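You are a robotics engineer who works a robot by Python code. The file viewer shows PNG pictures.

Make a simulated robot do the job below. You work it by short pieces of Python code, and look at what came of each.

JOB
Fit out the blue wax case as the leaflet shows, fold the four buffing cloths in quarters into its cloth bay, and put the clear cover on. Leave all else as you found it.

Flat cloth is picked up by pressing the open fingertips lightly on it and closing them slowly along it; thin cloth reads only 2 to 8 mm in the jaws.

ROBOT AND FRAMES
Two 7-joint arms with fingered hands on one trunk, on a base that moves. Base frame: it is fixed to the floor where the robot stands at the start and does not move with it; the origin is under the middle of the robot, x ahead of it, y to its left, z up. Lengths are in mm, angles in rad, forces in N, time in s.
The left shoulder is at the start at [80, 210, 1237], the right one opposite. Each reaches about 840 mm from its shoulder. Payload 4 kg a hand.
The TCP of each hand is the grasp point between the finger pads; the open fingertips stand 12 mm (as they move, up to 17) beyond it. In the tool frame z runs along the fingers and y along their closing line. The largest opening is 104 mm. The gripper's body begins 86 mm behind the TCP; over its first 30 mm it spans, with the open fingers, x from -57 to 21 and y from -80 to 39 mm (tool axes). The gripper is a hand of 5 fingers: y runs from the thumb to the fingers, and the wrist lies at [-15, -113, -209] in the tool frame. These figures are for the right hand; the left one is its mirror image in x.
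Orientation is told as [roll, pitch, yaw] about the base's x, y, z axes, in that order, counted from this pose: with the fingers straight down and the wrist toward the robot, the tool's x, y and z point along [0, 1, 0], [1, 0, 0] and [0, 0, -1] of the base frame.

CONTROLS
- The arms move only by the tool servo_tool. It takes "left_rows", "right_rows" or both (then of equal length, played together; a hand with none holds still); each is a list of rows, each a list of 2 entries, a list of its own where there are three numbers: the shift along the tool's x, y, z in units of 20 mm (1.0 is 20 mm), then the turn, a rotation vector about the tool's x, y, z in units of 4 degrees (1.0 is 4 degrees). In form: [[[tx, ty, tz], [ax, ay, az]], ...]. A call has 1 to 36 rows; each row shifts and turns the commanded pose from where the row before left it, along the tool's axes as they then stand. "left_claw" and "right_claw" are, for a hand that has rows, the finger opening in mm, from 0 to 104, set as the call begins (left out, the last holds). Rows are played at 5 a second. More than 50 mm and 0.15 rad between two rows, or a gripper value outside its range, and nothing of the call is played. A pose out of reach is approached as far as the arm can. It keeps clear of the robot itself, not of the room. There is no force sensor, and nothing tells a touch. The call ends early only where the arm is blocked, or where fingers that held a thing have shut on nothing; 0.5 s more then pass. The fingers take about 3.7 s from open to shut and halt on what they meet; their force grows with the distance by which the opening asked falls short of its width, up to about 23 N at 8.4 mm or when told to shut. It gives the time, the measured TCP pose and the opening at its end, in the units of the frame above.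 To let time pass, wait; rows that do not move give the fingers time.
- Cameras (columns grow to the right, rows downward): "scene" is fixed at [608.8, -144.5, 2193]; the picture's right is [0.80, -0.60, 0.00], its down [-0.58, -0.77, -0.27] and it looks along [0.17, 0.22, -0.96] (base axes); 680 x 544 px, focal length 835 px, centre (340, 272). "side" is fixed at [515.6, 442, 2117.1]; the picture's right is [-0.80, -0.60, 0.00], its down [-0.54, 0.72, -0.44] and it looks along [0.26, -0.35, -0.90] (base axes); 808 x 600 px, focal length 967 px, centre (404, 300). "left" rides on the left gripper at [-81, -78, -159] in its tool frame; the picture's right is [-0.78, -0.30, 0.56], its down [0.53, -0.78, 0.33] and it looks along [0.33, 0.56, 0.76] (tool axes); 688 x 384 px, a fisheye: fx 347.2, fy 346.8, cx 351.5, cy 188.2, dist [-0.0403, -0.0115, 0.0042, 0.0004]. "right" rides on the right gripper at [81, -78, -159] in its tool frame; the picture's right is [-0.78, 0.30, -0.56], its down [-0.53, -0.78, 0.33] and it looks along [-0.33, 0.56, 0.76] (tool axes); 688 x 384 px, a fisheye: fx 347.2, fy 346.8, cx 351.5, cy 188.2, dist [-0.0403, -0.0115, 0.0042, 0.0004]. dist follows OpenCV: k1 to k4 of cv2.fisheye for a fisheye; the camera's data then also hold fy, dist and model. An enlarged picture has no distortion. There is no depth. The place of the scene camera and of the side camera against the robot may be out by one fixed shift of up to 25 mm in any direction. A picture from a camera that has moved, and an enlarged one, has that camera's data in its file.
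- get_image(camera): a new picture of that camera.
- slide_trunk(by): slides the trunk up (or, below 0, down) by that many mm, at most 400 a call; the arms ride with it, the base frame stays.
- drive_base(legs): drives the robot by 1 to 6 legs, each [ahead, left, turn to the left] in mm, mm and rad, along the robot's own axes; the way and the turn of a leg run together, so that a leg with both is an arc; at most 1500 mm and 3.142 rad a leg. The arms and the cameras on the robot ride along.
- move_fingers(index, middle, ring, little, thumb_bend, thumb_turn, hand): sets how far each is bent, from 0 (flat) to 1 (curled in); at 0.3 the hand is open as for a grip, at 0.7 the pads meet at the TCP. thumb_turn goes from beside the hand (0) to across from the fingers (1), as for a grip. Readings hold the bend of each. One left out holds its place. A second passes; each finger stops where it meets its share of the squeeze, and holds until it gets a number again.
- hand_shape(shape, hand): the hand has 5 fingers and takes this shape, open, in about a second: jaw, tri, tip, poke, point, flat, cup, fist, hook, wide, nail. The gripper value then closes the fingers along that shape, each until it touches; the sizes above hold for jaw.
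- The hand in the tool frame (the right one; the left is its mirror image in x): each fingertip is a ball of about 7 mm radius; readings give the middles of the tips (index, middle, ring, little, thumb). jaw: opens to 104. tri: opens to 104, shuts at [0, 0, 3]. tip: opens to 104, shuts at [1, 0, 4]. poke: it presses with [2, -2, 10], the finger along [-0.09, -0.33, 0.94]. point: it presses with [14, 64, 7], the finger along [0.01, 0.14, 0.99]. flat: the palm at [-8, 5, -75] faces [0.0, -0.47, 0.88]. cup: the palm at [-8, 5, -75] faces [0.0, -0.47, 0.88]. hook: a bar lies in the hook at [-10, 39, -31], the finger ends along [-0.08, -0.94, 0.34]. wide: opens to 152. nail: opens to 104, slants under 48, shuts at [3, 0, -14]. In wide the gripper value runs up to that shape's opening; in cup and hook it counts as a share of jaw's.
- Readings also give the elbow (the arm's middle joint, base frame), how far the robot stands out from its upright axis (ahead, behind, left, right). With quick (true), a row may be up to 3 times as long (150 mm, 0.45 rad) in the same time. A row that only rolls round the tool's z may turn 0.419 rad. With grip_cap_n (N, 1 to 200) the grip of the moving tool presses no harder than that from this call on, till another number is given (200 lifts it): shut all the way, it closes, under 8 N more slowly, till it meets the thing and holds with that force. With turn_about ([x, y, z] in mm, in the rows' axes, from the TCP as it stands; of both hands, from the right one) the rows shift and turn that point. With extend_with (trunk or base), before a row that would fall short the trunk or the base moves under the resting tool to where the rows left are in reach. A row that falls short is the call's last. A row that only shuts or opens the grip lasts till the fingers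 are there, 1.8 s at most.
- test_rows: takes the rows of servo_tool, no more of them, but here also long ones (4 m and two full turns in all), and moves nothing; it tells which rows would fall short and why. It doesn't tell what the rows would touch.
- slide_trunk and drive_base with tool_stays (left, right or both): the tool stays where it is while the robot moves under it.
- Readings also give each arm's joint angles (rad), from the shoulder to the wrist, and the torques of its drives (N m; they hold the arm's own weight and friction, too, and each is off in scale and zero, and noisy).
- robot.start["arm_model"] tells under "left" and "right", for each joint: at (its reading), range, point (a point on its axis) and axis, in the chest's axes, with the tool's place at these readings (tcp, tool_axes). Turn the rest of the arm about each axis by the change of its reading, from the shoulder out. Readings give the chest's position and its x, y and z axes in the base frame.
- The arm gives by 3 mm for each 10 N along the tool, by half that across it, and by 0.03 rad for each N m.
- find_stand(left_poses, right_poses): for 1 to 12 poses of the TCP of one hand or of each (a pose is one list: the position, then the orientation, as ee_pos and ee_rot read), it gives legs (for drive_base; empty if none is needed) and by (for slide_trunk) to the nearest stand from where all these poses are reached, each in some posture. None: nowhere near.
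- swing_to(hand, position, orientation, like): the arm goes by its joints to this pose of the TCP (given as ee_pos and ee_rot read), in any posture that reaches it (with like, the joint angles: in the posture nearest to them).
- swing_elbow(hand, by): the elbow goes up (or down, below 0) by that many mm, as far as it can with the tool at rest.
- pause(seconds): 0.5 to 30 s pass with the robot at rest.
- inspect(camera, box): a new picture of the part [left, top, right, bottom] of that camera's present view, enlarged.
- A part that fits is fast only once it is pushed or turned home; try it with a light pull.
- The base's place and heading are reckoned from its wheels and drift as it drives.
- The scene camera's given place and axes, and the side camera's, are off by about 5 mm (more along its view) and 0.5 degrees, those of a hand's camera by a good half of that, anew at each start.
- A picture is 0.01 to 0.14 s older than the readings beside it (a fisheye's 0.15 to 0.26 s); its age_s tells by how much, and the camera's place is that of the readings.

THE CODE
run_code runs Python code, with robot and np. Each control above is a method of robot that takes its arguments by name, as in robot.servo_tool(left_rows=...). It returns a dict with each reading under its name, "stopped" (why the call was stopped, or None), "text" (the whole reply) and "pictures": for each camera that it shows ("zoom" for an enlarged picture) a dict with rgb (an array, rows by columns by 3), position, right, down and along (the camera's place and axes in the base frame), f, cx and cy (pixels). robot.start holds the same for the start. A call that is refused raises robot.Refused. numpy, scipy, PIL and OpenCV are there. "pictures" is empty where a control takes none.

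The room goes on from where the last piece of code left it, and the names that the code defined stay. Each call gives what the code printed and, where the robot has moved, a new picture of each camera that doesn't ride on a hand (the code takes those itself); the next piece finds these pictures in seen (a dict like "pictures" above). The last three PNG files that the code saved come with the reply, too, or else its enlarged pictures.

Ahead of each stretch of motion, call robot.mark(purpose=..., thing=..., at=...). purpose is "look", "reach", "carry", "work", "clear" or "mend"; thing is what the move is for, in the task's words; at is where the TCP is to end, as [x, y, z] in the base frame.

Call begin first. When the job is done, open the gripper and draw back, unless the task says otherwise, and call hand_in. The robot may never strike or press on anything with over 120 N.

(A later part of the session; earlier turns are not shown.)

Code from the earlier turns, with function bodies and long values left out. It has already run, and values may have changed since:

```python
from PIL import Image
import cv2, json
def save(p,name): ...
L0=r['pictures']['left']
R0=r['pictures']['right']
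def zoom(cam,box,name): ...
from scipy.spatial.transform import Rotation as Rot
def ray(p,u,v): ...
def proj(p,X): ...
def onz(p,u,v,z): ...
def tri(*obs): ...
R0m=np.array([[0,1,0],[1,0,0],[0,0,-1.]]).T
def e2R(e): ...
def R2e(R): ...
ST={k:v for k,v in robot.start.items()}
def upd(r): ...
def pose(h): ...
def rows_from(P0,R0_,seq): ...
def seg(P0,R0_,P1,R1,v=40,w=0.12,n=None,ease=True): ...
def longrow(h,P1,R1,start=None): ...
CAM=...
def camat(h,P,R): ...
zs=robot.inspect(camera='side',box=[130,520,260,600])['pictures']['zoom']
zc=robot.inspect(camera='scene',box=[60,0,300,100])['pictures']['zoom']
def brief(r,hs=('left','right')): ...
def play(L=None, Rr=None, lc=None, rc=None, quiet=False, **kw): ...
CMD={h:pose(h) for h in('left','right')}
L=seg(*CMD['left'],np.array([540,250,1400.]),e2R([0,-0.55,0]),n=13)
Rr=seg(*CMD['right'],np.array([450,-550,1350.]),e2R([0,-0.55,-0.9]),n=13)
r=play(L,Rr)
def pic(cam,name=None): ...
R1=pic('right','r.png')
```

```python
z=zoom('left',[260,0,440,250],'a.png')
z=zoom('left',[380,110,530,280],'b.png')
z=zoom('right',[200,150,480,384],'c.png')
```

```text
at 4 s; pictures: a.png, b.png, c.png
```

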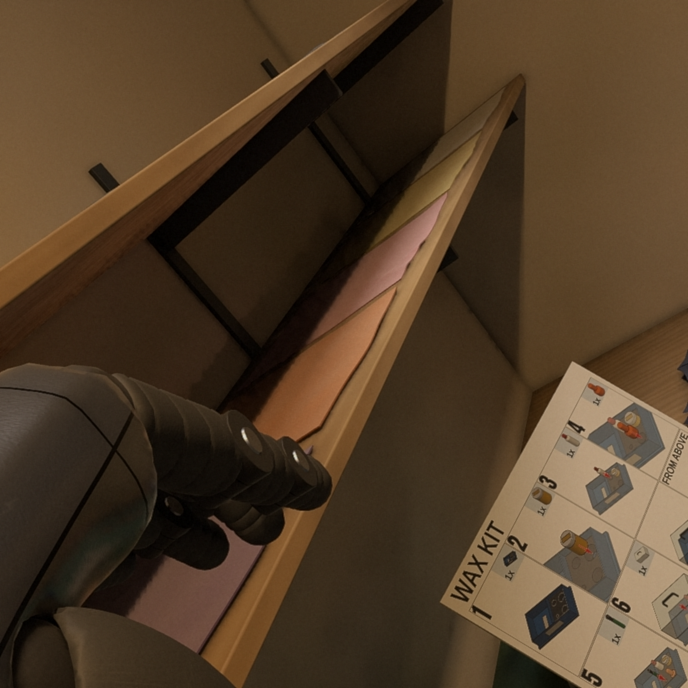

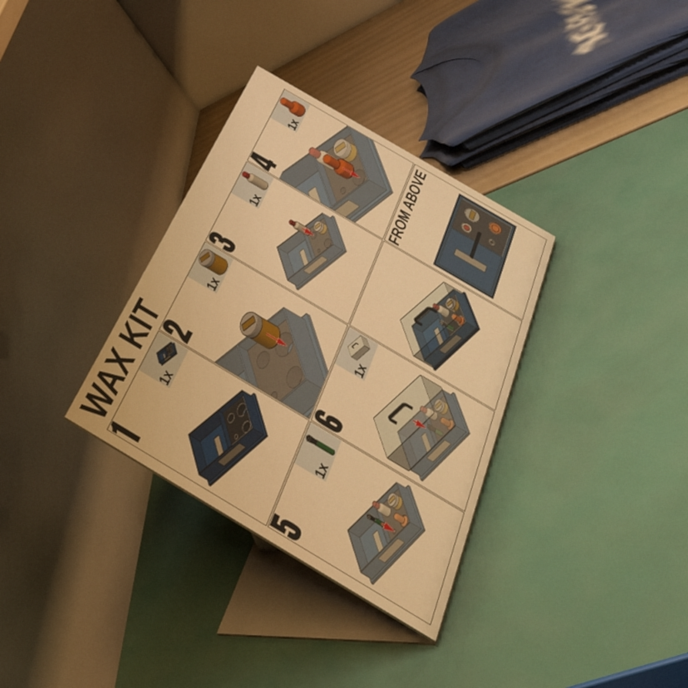

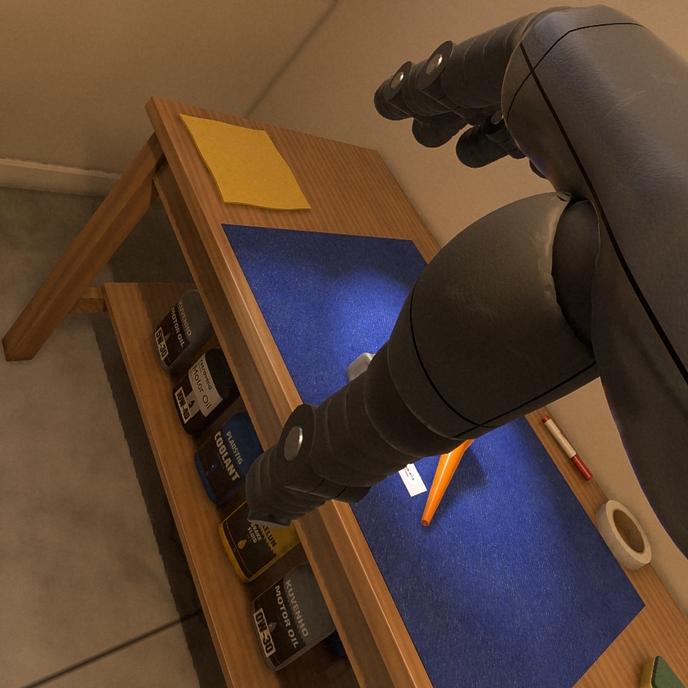

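```python
z=zoom('right',[0,10,170,180],'a.png')
z=zoom('right',[0,130,180,290],'b.png')
z=zoom('left',[530,0,688,170],'c.png')
```

```text
at 4 s; pictures: a.png, b.png, c.png
```

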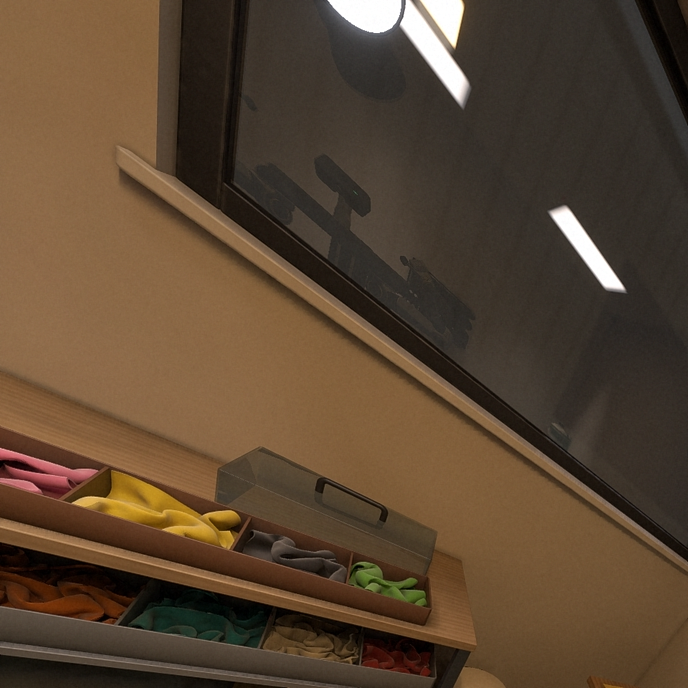

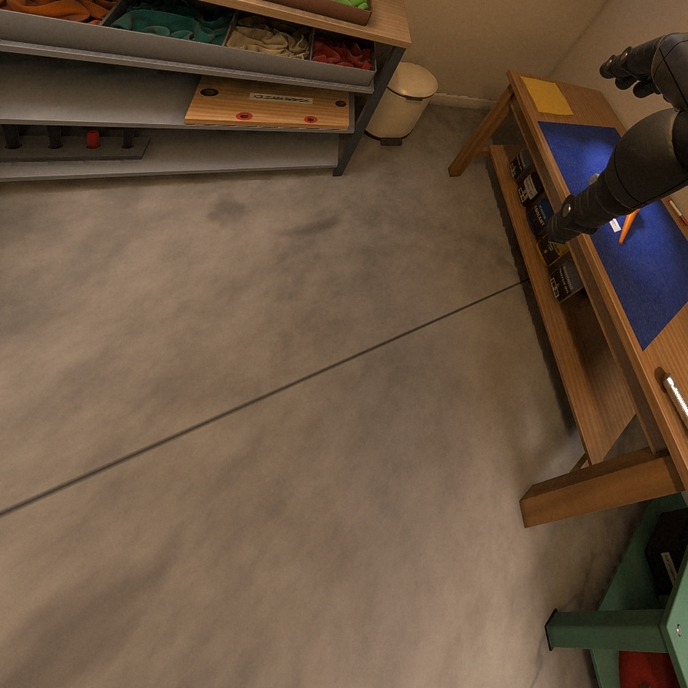

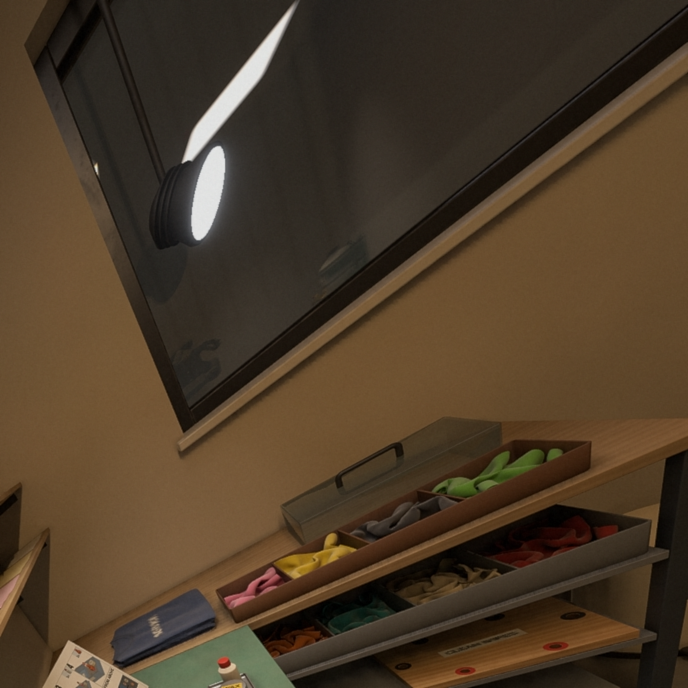

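```python
z=zoom('right',[300,230,620,384],'a.png'); print(z['f'],z['along'])
z=zoom('right',[0,200,330,384],'b.png'); print(z['f'],z['along'])
z=zoom('left',[0,30,200,300],'c.png'); print(z['f'],z['along'])
```

```text
476.4 [ 0.28 -0.89 -0.36]
326.0 [ 0.28 -0.89 -0.36]
160.4 [ 0.87  0.33 -0.36]
at 4 s; pictures: a.png, b.png, c.png
```

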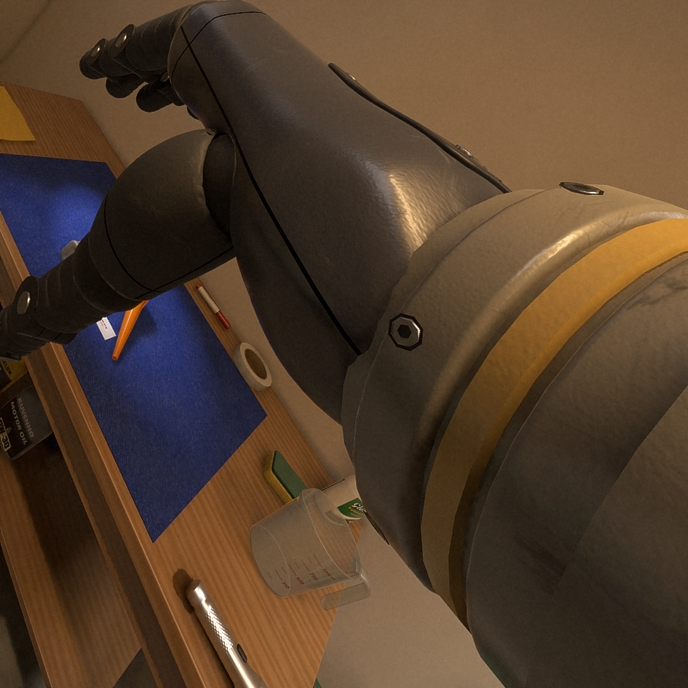

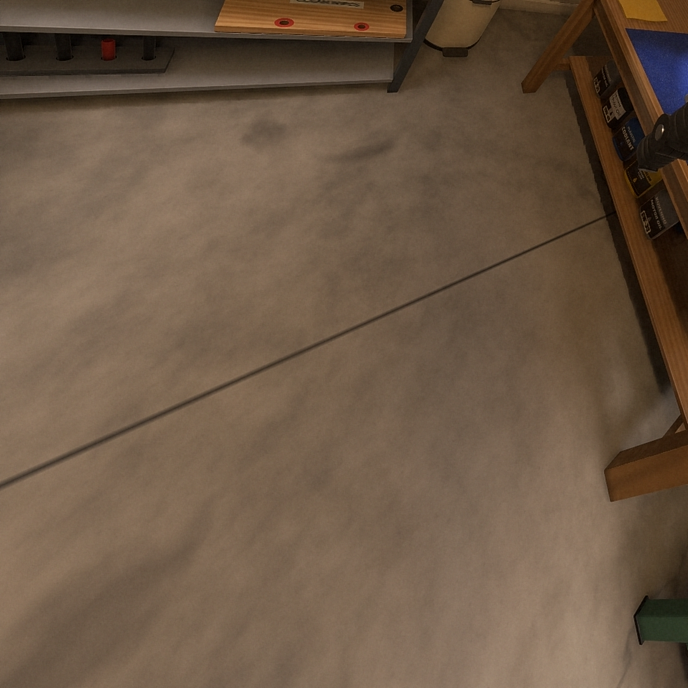

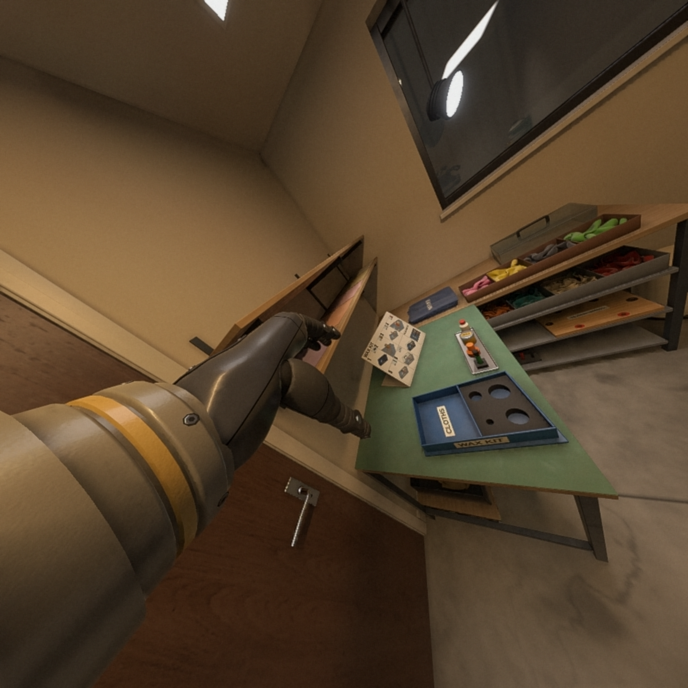

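```python
maskR=np.zeros((384,688),np.uint8)
cv2.fillPoly(maskR,[np.array([[345,165],[430,122],[470,122],[600,240],[688,250],[688,384],[470,384],[455,300],[300,365],[288,345],[360,270],[430,212],[380,195]])],1)
def vis(h,P,e):
    c=camat(h,np.array(P,float),e2R(e)); out=[]
    for el in(-35,-20,-5):
        s=''
        for az in range(0,-360,-10):
            d=np.array([np.cos(np.radians(az))*np.cos(np.radians(el)),np.sin(np.radians(az))*np.cos(np.radians(el)),np.sin(np.radians(el))])
            u,v=proj(c,c['position']+1000*d)
            ok=0<=u<688 and 0<=v<384 and d@c['along']>0.3
            if ok and h=='left': u=687-u
            s+='.' if not ok else ('x' if maskR[int(v),int(u)] else 'O')
        out.append(s)
    return out
print('0        -90      -180     -270')
for P,e in [([100,-750,1350],[0,-0.2,-1.7]),([0,-750,1350],[0,-0.3,-2.0]),([0,-750,1350],[0,0,-1.8]),([-100,-700,1350],[0,-0.5,-2.3]),([-100,-700,1350],[0.0,-0.1,-2.3]),([100,-750,1350],[0.5,-0.3,-1.8]),([100,-750,1350],[-0.5,-0.3,-1.8])]:
    print(P,e); print('\n'.join(vis('right',P,e)))
    print(robot.test_rows(right_rows=longrow('right',P,e2R(e)))['text'].split('\n')[0])
```

```text
0        -90      -180     -270
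[100, -750, 1350] [0, -0.2, -1.7]
....OOOOOOOOxxxxOO..................
..........OOOxxxxx..................
............OOOOxxx.................
every row is in reach
[0, -750, 1350] [0, -0.3, -2.0]
......OOOOOOOOOOxOO.................
...........OOOxxxxx.................
.............OOOOxxx................
every row is in reach
[0, -750, 1350] [0, 0, -1.8]
..........OOOOxxxxx.................
............OOOOxxx.................
.............OOOOxx.................
right hand would fall short: row 1 (row 1: the arm would meet the robot's body; short by 37.0 mm and 0.087 rad; the last pose is in reach with the trunk moved by 50.0 mm; with extend_with the robot looks for a place from which the rows are in reach)
[-100, -700, 1350] [0, -0.5, -2.3]
........OOOOOOOOOxOO................
.........OOOOOOOxxxxx...............
.............OOOxxxxxx..............
every row is in reach
[-100, -700, 1350] [0.0, -0.1, -2.3]
.......O...OOOOOxxxxx...............
..............OOOxxxxx..............
...............OOOOOxx..............
every row is in reach
[100, -750, 1350] [0.5, -0.3, -1.8]
..OOOOOOOOxxxxxxxx..................
...OOOOOOOOOOOOOx...................
...........OOOOO....................
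every row is in reach
[100, -750, 1350] [-0.5, -0.3, -1.8]
..........OOOOOOOOO.................
............OOOOOxO.................
............OOOxxxx.................
every row is in reach
at 4 s; pictures: scene, side
```

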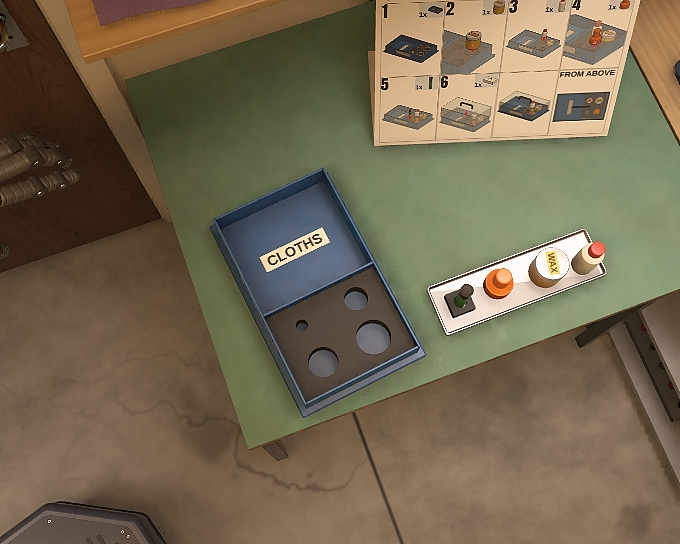

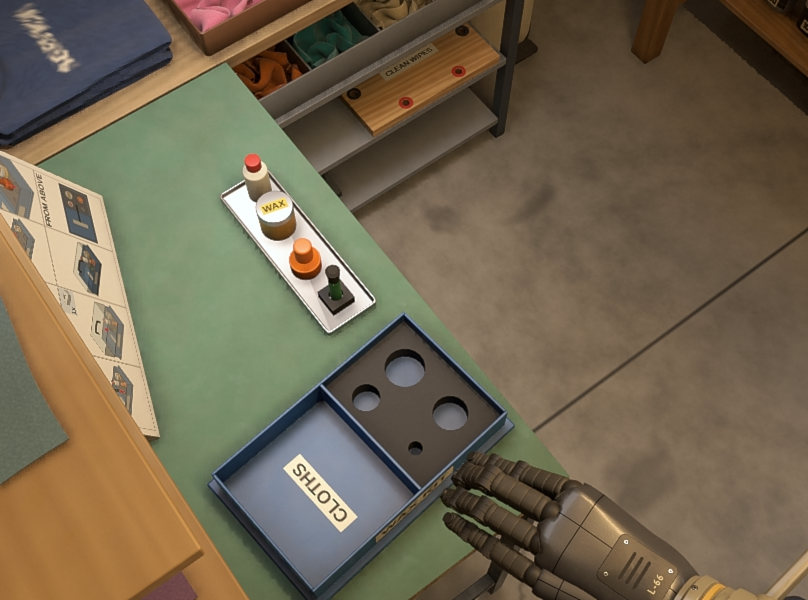

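```python
z=robot.inspect(camera='right',box=[0,200,330,384])['pictures']['zoom']
print(onz(z,640,620,0),onz(z,610,485,0),onz(z,528,92,0))
for h,P,e in [('right',[50,-700,1350],[0.5,-0.3,-2.2]),('right',[0,-700,1350],[0.5,-0.35,-2.35]),('left',[0,680,1350],[-0.5,-0.35,2.35])]:
    print(P,e); print('\n'.join(vis(h,P,e)))
    mid=(np.array([400,600 if h=='left' else -600,1370.]),e2R([e[0]/2,-0.45,0.9 if h=='left' else -1.2]))
    print(robot.test_rows(**{h+'_rows':rows_from(*CMD[h],[mid,(np.array(P,float),e2R(e))])})['text'].split('\n')[0])
```

```text
[-383.   -952.88    0.  ] [ -171.51 -1014.96     0.  ] [ 1032.53 -1394.28     0.  ]
[50, -700, 1350] [0.5, -0.3, -2.2]
.....OOOOOOOxxxxxxxx................
......OOOOOOOOOOOOxx................
......O......OOOOO..................
every row is in reach
[0, -700, 1350] [0.5, -0.35, -2.35]
......OOOOOOOOxxxxxxx...............
......OOOOOOOOOOOOOxx...............
.......O.....OOOOOO.................
every row is in reach
[0, 680, 1350] [-0.5, -0.35, 2.35]
................xxxxxxOOOOOOOOO.....
................xxOOOxOOOOOOOO......
..................OOOOOO.....O......
left hand would fall short: row 2 (row 2: joint 1, 6 at its end (1 is at the shoulder); short by 142.0 mm and 0.489 rad; another posture of the arm reaches the last pose; with extend_with the robot looks for a place from which the rows are in reach)
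at 4 s; pictures: scene, side, 055_zoom.png
```

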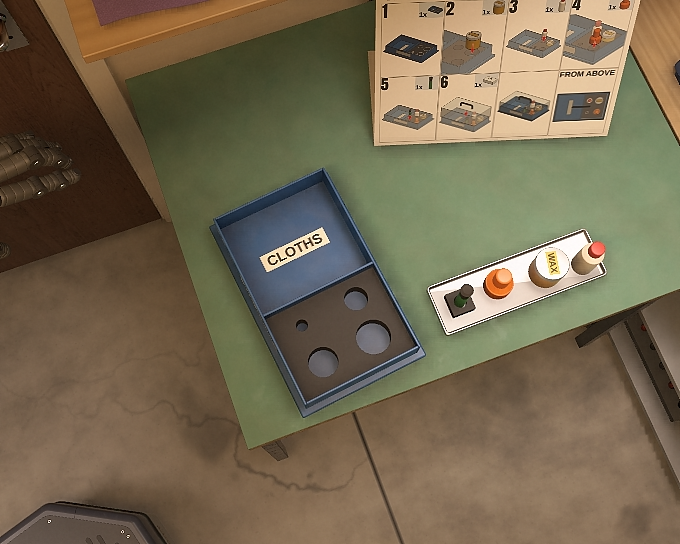

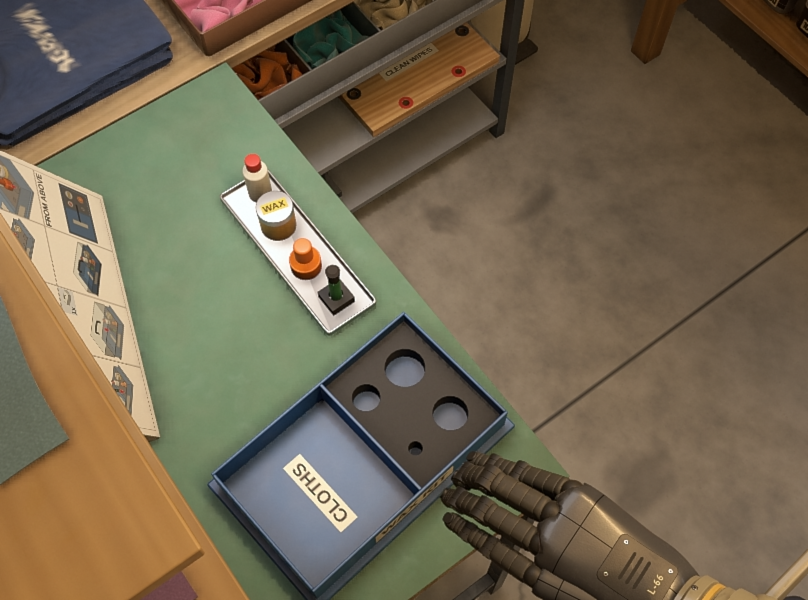

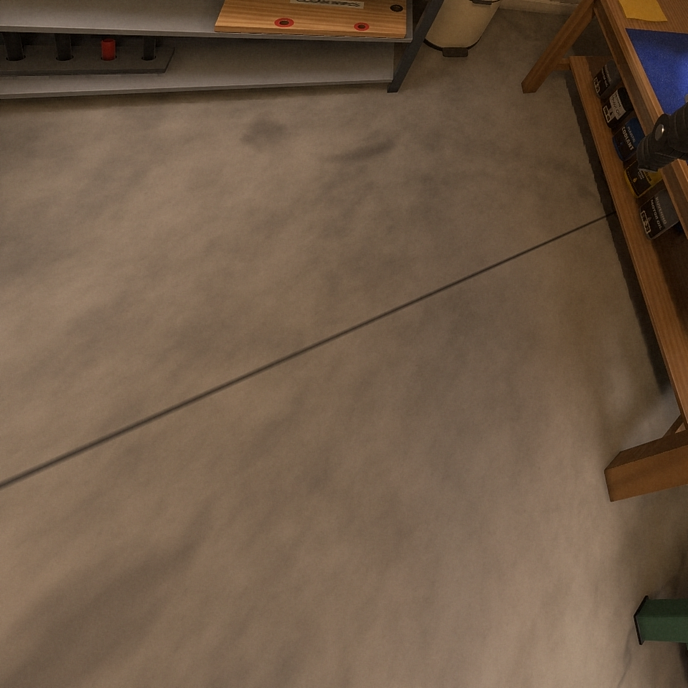

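```python
def path(start,wps,v=45,w=0.13):
    out=[];P,R=start
    for Pn,Rn in wps:
        Pn=np.array(Pn,float); out+=seg(P,R,Pn,Rn,v,w); P,R=Pn,Rn
    return out
robot.mark(purpose='look',thing='buffing cloths',at=[0,-700,1350])
r=play(None,path(CMD['right'],[([0,-700,1350],e2R([0.5,-0.35,-2.35]))]))
R2=pic('right','r.png')
z=zoom('right',[0,30,200,300],'a.png')
```

```text
t 9.0 stopped: None
  right [  -3.1 -700.3 1350. ] [0.501, -0.346, -2.351] grip 103.7
at 9 s; pictures: scene, side, r.png, a.png
```

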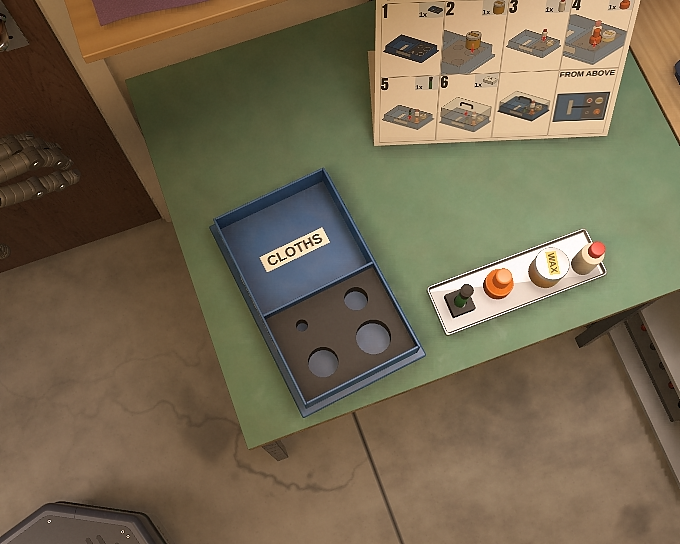

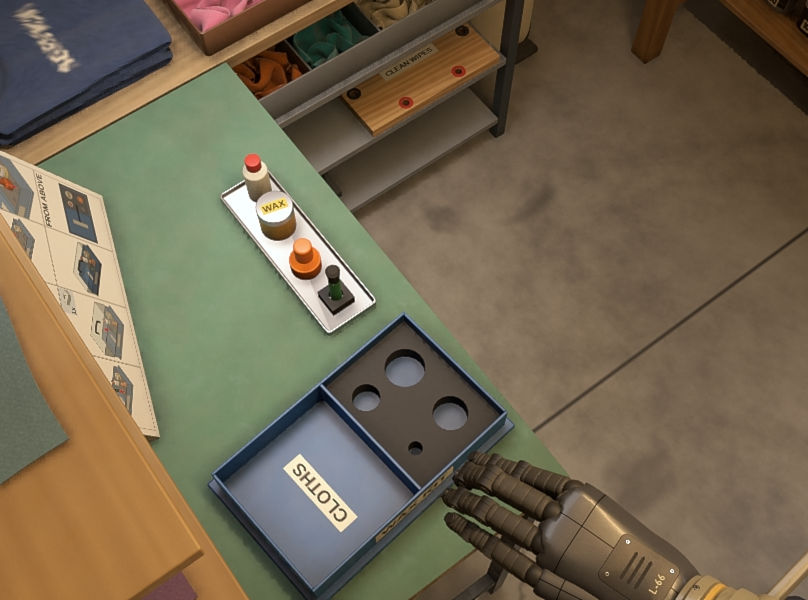

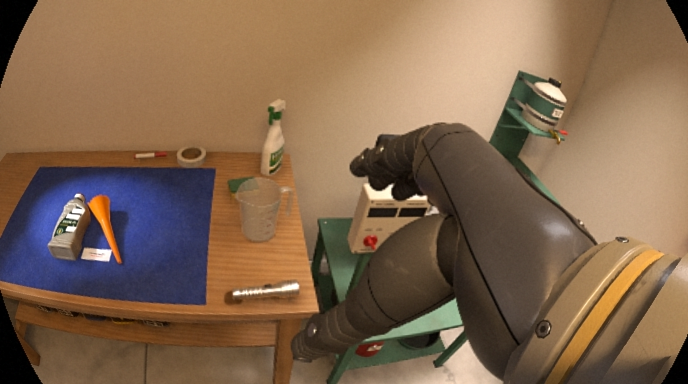

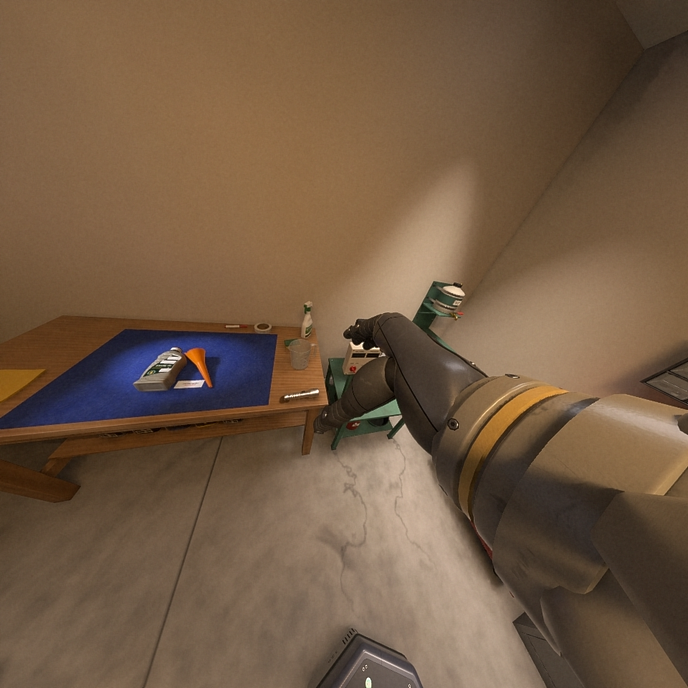

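```python
print(ST['right_joint angles'])
for h,P,e in [('right',[-150,-620,1350],[0.5,-0.35,-3.0]),('right',[-200,-600,1350],[0.5,-0.4,-3.3]),('right',[-250,-620,1400],[0.7,-0.5,-3.3]),('right',[-150,-620,1350],[0.0,-0.5,-3.1])]:
    print(P,e); print('\n'.join(vis(h,P,e)))
    print(robot.test_rows(right_rows=longrow('right',P,e2R(e)))['text'].split('\n')[0])
z=zoom('right',[560,120,688,384],'a.png')
```

```text
[1.018, 1.747, 0.777, 1.635, -1.072, -1.508, -0.096]
[-150, -620, 1350] [0.5, -0.35, -3.0]
.........OOOOOOOOOxxxxxx............
..........OOOOOOOOOOOOOx............
..........OO.....OOOOOO.............
every row is in reach
[-200, -600, 1350] [0.5, -0.4, -3.3]
...........OOOOOOOOOxxxxxx..........
............OOOOOOOOxxOOxx..........
............OOO..OOOOOOO............
every row is in reach
[-250, -620, 1400] [0.7, -0.5, -3.3]
..........OOOOOOOOOxxxxxx...........
...........OOOOOOOxxxxOOx...........
............OOOOOOOOOOOO............
every row is in reach
[-150, -620, 1350] [0.0, -0.5, -3.1]
.............OOOOOOOOOxO............
..............OOOOOOxOxxx...........
..................OOOxxxxx..........
every row is in reach
at 9 s; pictures: scene, side, a.png
```

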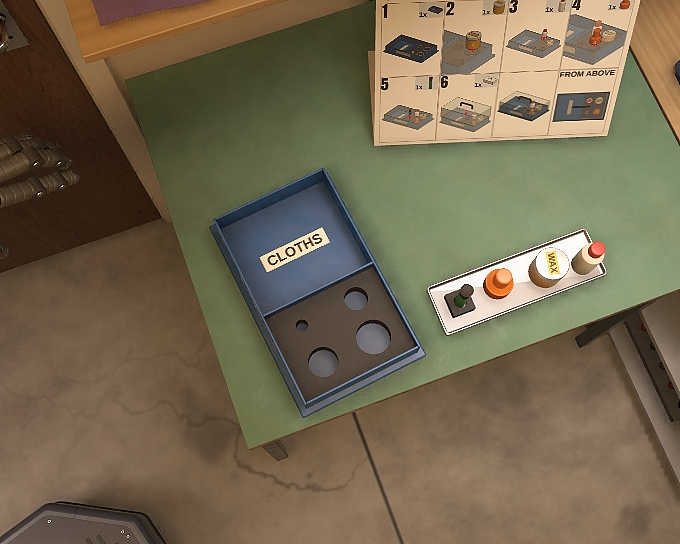

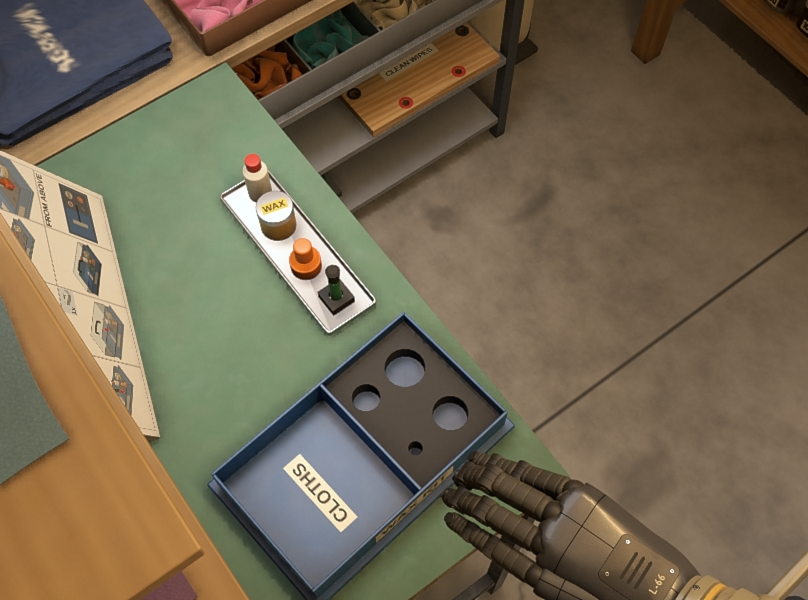

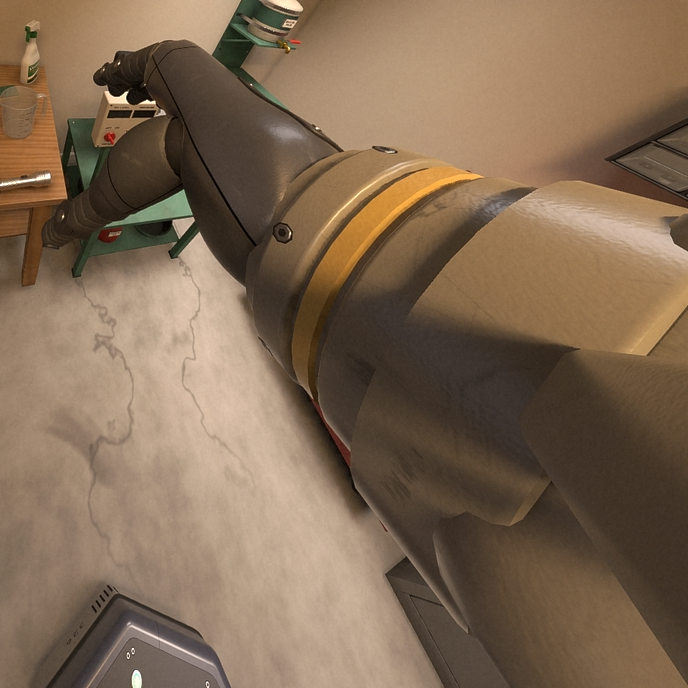

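```python
robot.mark(purpose='look',thing='buffing cloths',at=[-200,-600,1350])
r=play(None,path(CMD['right'],[([-200,-600,1350],e2R([0.5,-0.4,-3.3]))]))
R3=pic('right','r.png')
z=zoom('right',[0,30,200,300],'a.png')
```

```text
t 11.2 stopped: None
  right [-201.2 -600.2 1350.6] [0.501, -0.403, 2.981] grip 103.7
at 11 s; pictures: scene, side, r.png, a.png
```

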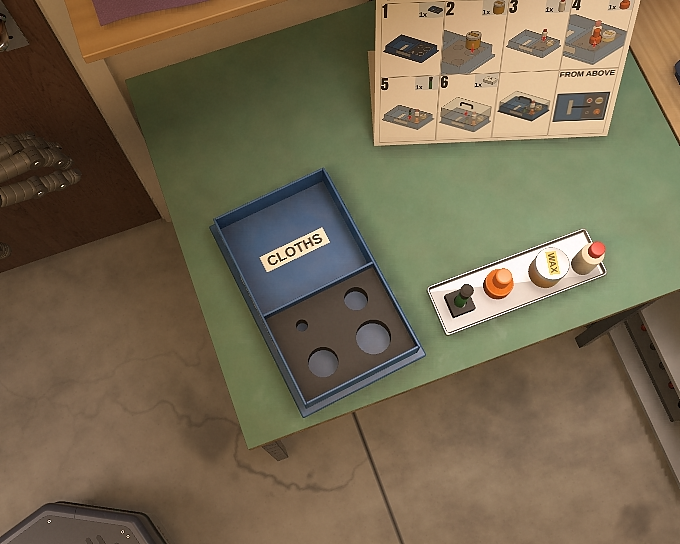

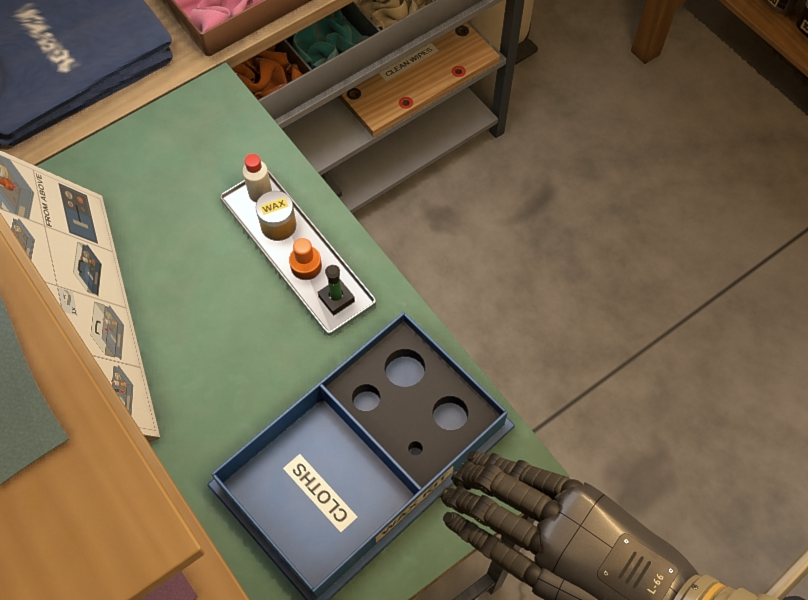

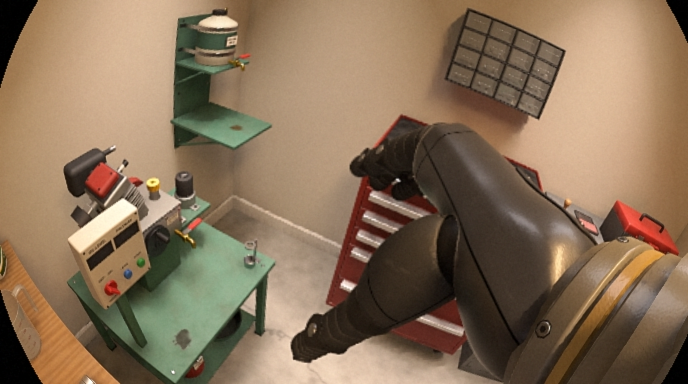

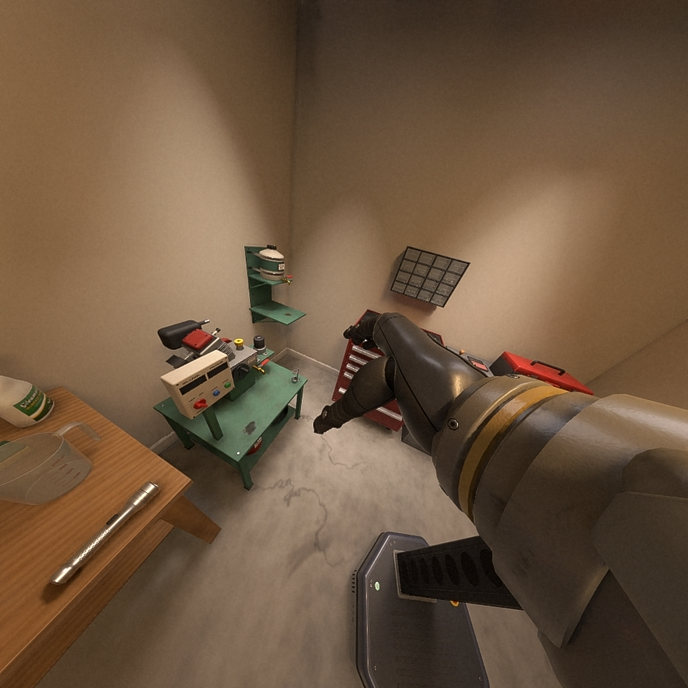

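```python
def crop(p,box,s,name):
    im=Image.fromarray(p['rgb']).crop(box); im=im.resize((int(im.width*s),int(im.height*s)),Image.BICUBIC)
    a=np.array(im).astype(float); a=(255*(a/255)**0.6).astype(np.uint8); Image.fromarray(a).save(name)
crop(R0,(20,20,180,180),5,'a.png'); crop(L0,(330,110,510,280),5,'b.png')
print(tri((L0,415,185),(R0,98,95)))
print(tri((L0,491,231),(R0,97,161)))
TO=np.array([551,19.]); TA=np.radians(-17.1); TU=np.array([np.cos(TA),np.sin(TA)]); TV=np.array([-np.sin(TA),np.cos(TA)])
def toT(X): X=np.array(X,float); return np.r_[(X[:2]-TO)@TU,(X[:2]-TO)@TV,X[2:]]
def frT(u,v,z=None):
    xy=TO+u*TU+v*TV
    return xy if z is None else np.r_[xy,z]
print(toT(tri((L0,415,185),(R0,98,95))[0]),toT(tri((L0,491,231),(R0,97,161))[0]))
```

```text
(array([830.18, 398.67, 298.49]), array([29.93, 29.93]))
(array([684.82, 300.01, 132.82]), array([3.57, 3.57]))
[155.2  444.98 298.49] [ 45.28 307.93 132.82]
at 11 s; pictures: a.png, b.png
```

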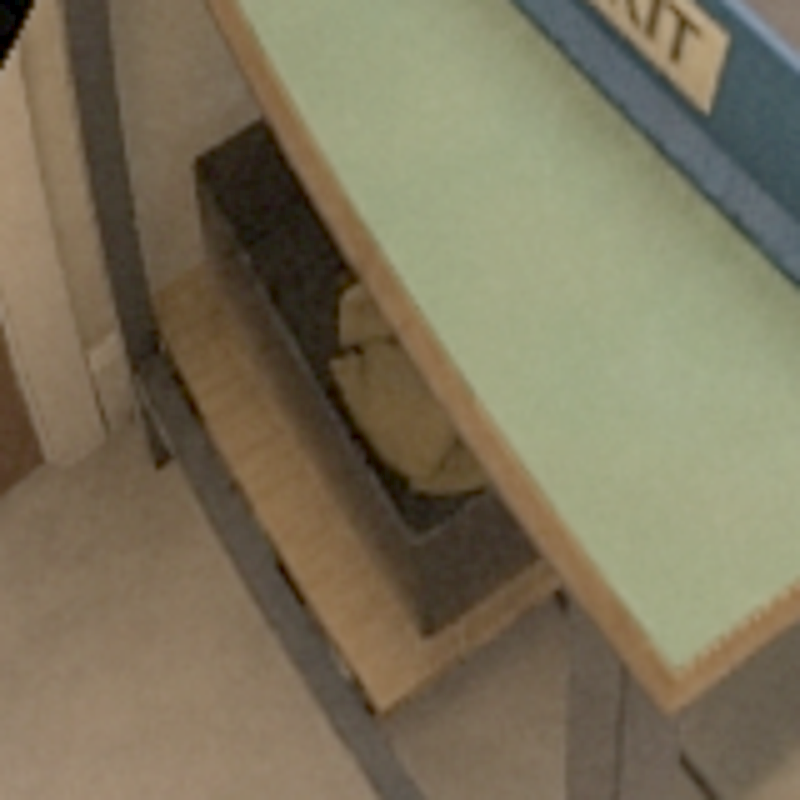

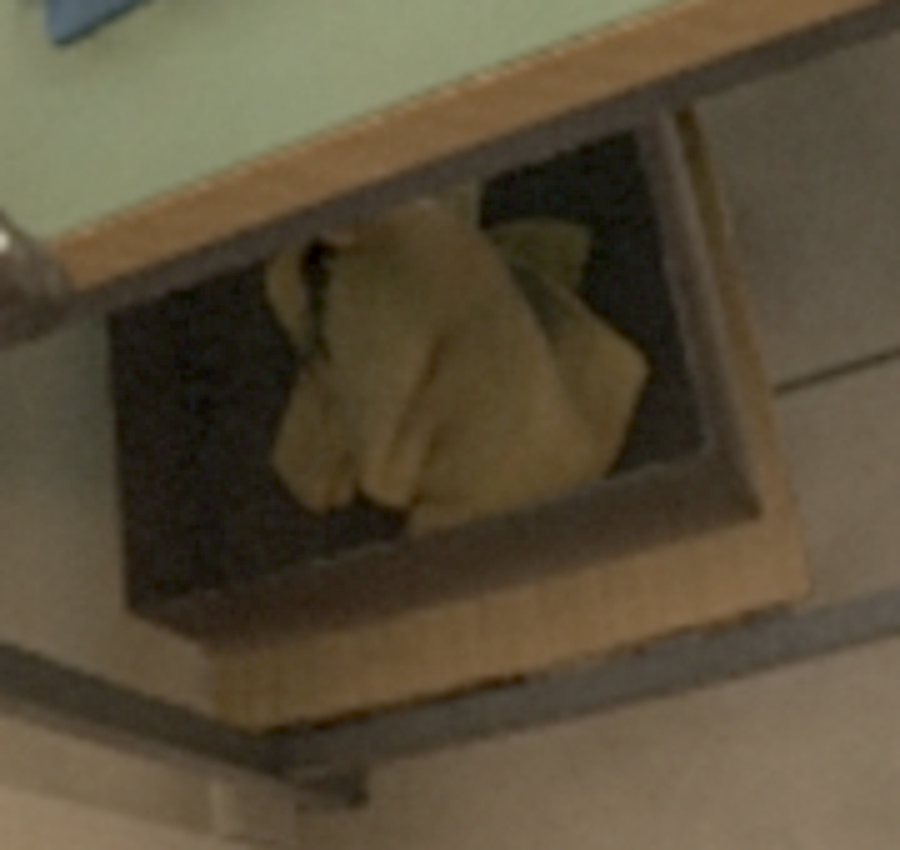

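```python
Lw=[([470,300,1100],e2R([0,-0.2,0])),([440,380,760],e2R([0,-0.1,-0.1]))]
Rw=[([100,-720,1330],e2R([0.45,-0.35,-2.0])),([430,-520,1220],e2R([0.1,-0.3,-0.8])),([467,-200,1080],e2R([0,0,0]))]
print(robot.test_rows(left_rows=rows_from(*CMD['left'],[(np.array(p,float),R) for p,R in Lw]))['text'].split('\n')[0])
print(robot.test_rows(right_rows=rows_from(*CMD['right'],[(np.array(p,float),R) for p,R in Rw]))['text'].split('\n')[0])
```

```text
every row is in reach
every row is in reach
at 11 s; pictures: scene, side
```

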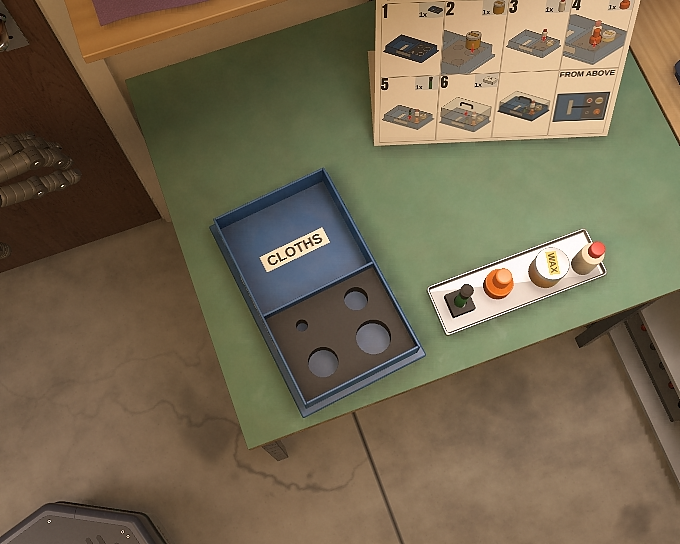

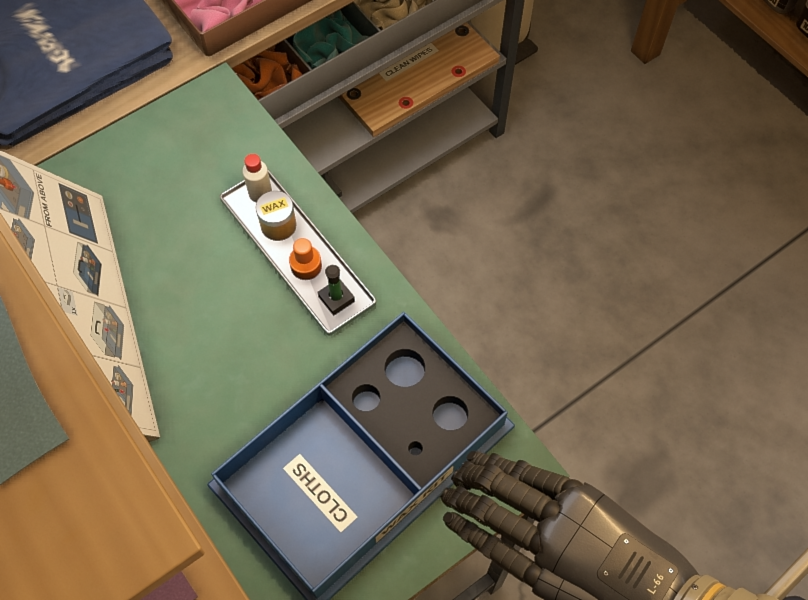

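```python
def retime(seq,start,n):
    # resample a pose list to n rows
    al=[start]+list(seq); m=len(al)-1; out=[]
    for s in np.arange(1,n+1)/n*m:
        i=min(int(np.floor(s-1e-9)),m-1); f=s-i
        (P0,A),(P1,B)=al[i],al[i+1]
        out.append((P0+(P1-P0)*f,A@Rot.from_rotvec(Rot.from_matrix(A.T@B).as_rotvec()*f).as_matrix()))
    return out
robot.mark(purpose='look',thing='buffing cloths',at=[440,380,760])
Rr=path(CMD['right'],Rw); L=retime(path(CMD['left'],Lw),CMD['left'],len(Rr))
r=play(L,Rr)
L2=pic('left','l.png')
u,v=proj(L2,frT(230,490,200)); print(u,v)
ZL2=zoom('left',[int(u-90),int(v-90),int(u+90),int(v+90)],'a.png')
```

```text
t 18.0 stopped: None
  left [438.8 380.5 760.6] [0.0, -0.098, -0.098] grip 103.7
  right [ 465.8 -200.2 1080.3] [-0.002, 0.0, 0.0] grip 103.7
407.6287451576835 173.58319338824367
at 18 s; pictures: scene, side, l.png, a.png
```

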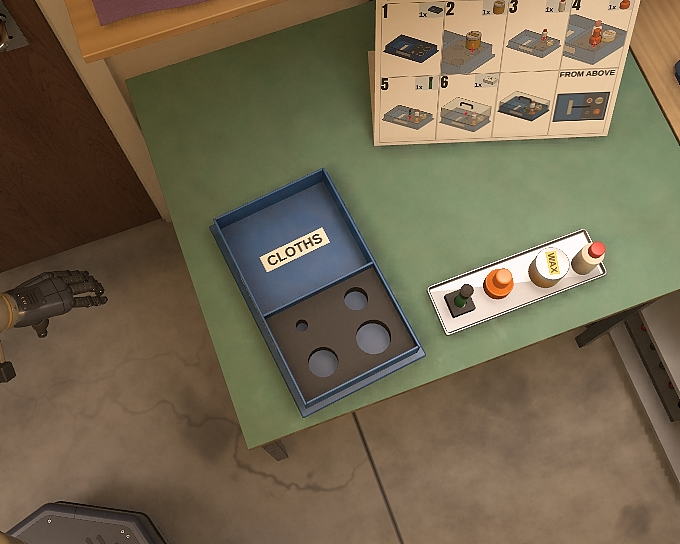

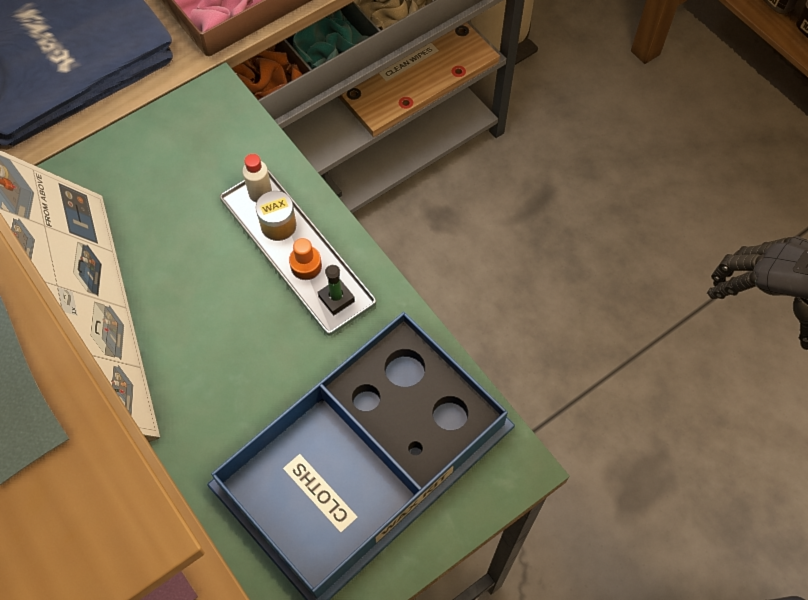

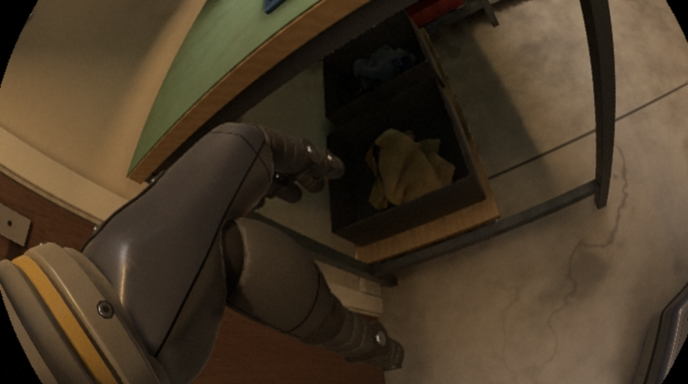

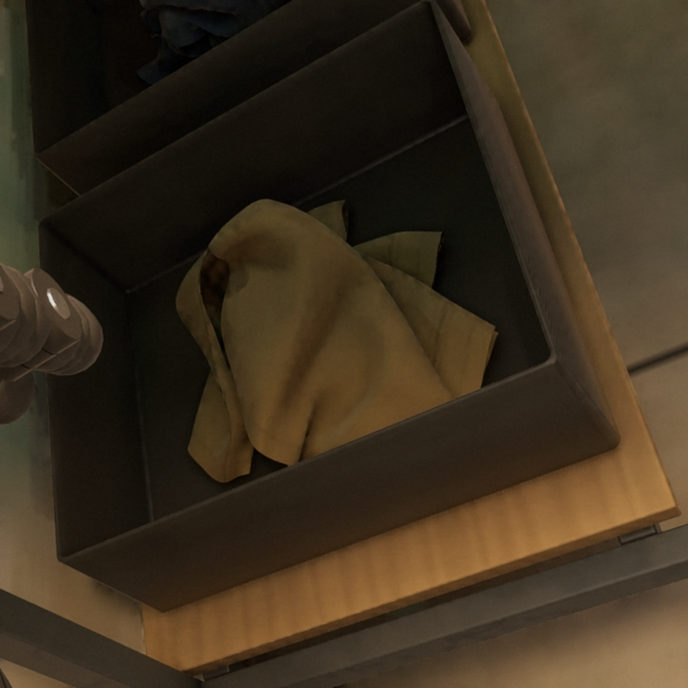

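```python
R4=pic('right','r.png')
for zz in (800,850,900):
    print([onz(R1,*uv,zz) for uv in [(255,175),(295,181),(319,221),(276,218)]])
Y=onz(R1,286,198,850); print(Y,proj(R4,Y))
u,v=proj(L2,frT(520,490,200))
z=zoom('left',[330,10,450,110],'a.png')
```

```text
[array([ 1039.52, -1340.61,   800.  ]), array([  998.64, -1556.99,   800.  ]), array([  784.36, -1504.78,   800.  ]), array([  834.34, -1286.8 ,   800.  ])]
[array([  991.4 , -1266.33,   850.  ]), array([  953.69, -1465.96,   850.  ]), array([  756.  , -1417.78,   850.  ]), array([  802.1 , -1216.69,   850.  ])]
[array([  943.28, -1192.05,   900.  ]), array([  908.73, -1374.93,   900.  ]), array([  727.63, -1330.79,   900.  ]), array([  769.87, -1146.57,   900.  ])]
[  876.2  -1337.38   850.  ] [589.57 297.78]
at 18 s; pictures: r.png, a.png
```

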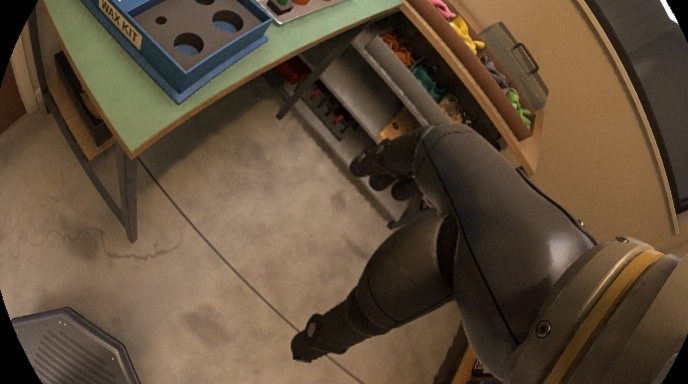

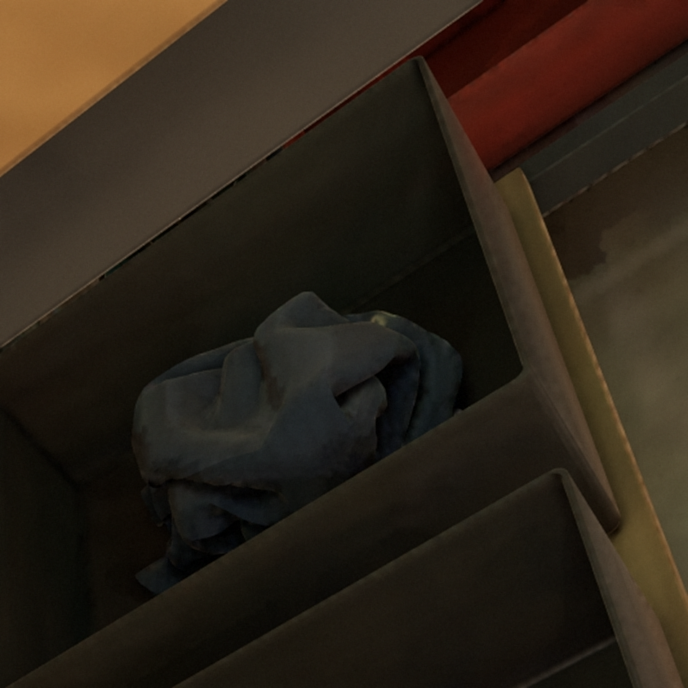

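```python
for P,e in [([450,-350,1200],[0.3,-0.3,-0.7]),([450,-350,1250],[0.4,-0.35,-0.9]),([450,-300,1200],[0.3,-0.2,-0.9])]:
    print(P,e); print('\n'.join(vis('right',P,e)))
    c=camat('right',np.array(P)+[400,-480,0],e2R(e)); print(proj(c,[Y,[1450,-700,900]]))
    print(robot.test_rows(right_rows=longrow('right',P,e2R(e)))['text'].split('\n')[0])
print(robot.test_rows(left_rows=longrow('left',[450,250,1100],e2R([0,0,0])))['text'].split('\n')[0])
```

```text
[450, -350, 1200] [0.3, -0.3, -0.7]
OOOOOxxxxxx......................OOO
OOOOOOxxxxxx......................OO
.....OOOOOO.........................
[[471.85 286.37]
 [131.56 104.03]]
every row is in reach
[450, -350, 1250] [0.4, -0.35, -0.9]
OOOOOOxxxxxx......................OO
OOOOOOOxxxxxx......................O
.....OOOOOO.........................
[[452.65 279.16]
 [ 99.09 165.03]]
every row is in reach
[450, -300, 1200] [0.3, -0.2, -0.9]
OOOOOOOxxxxxx.....................OO
O..OOOOOOOOxxx.....................O
.......OOOO.........................
[[465.77 223.87]
 [111.35  94.19]]
every row is in reach
every row is in reach
at 18 s; pictures: scene, side
```

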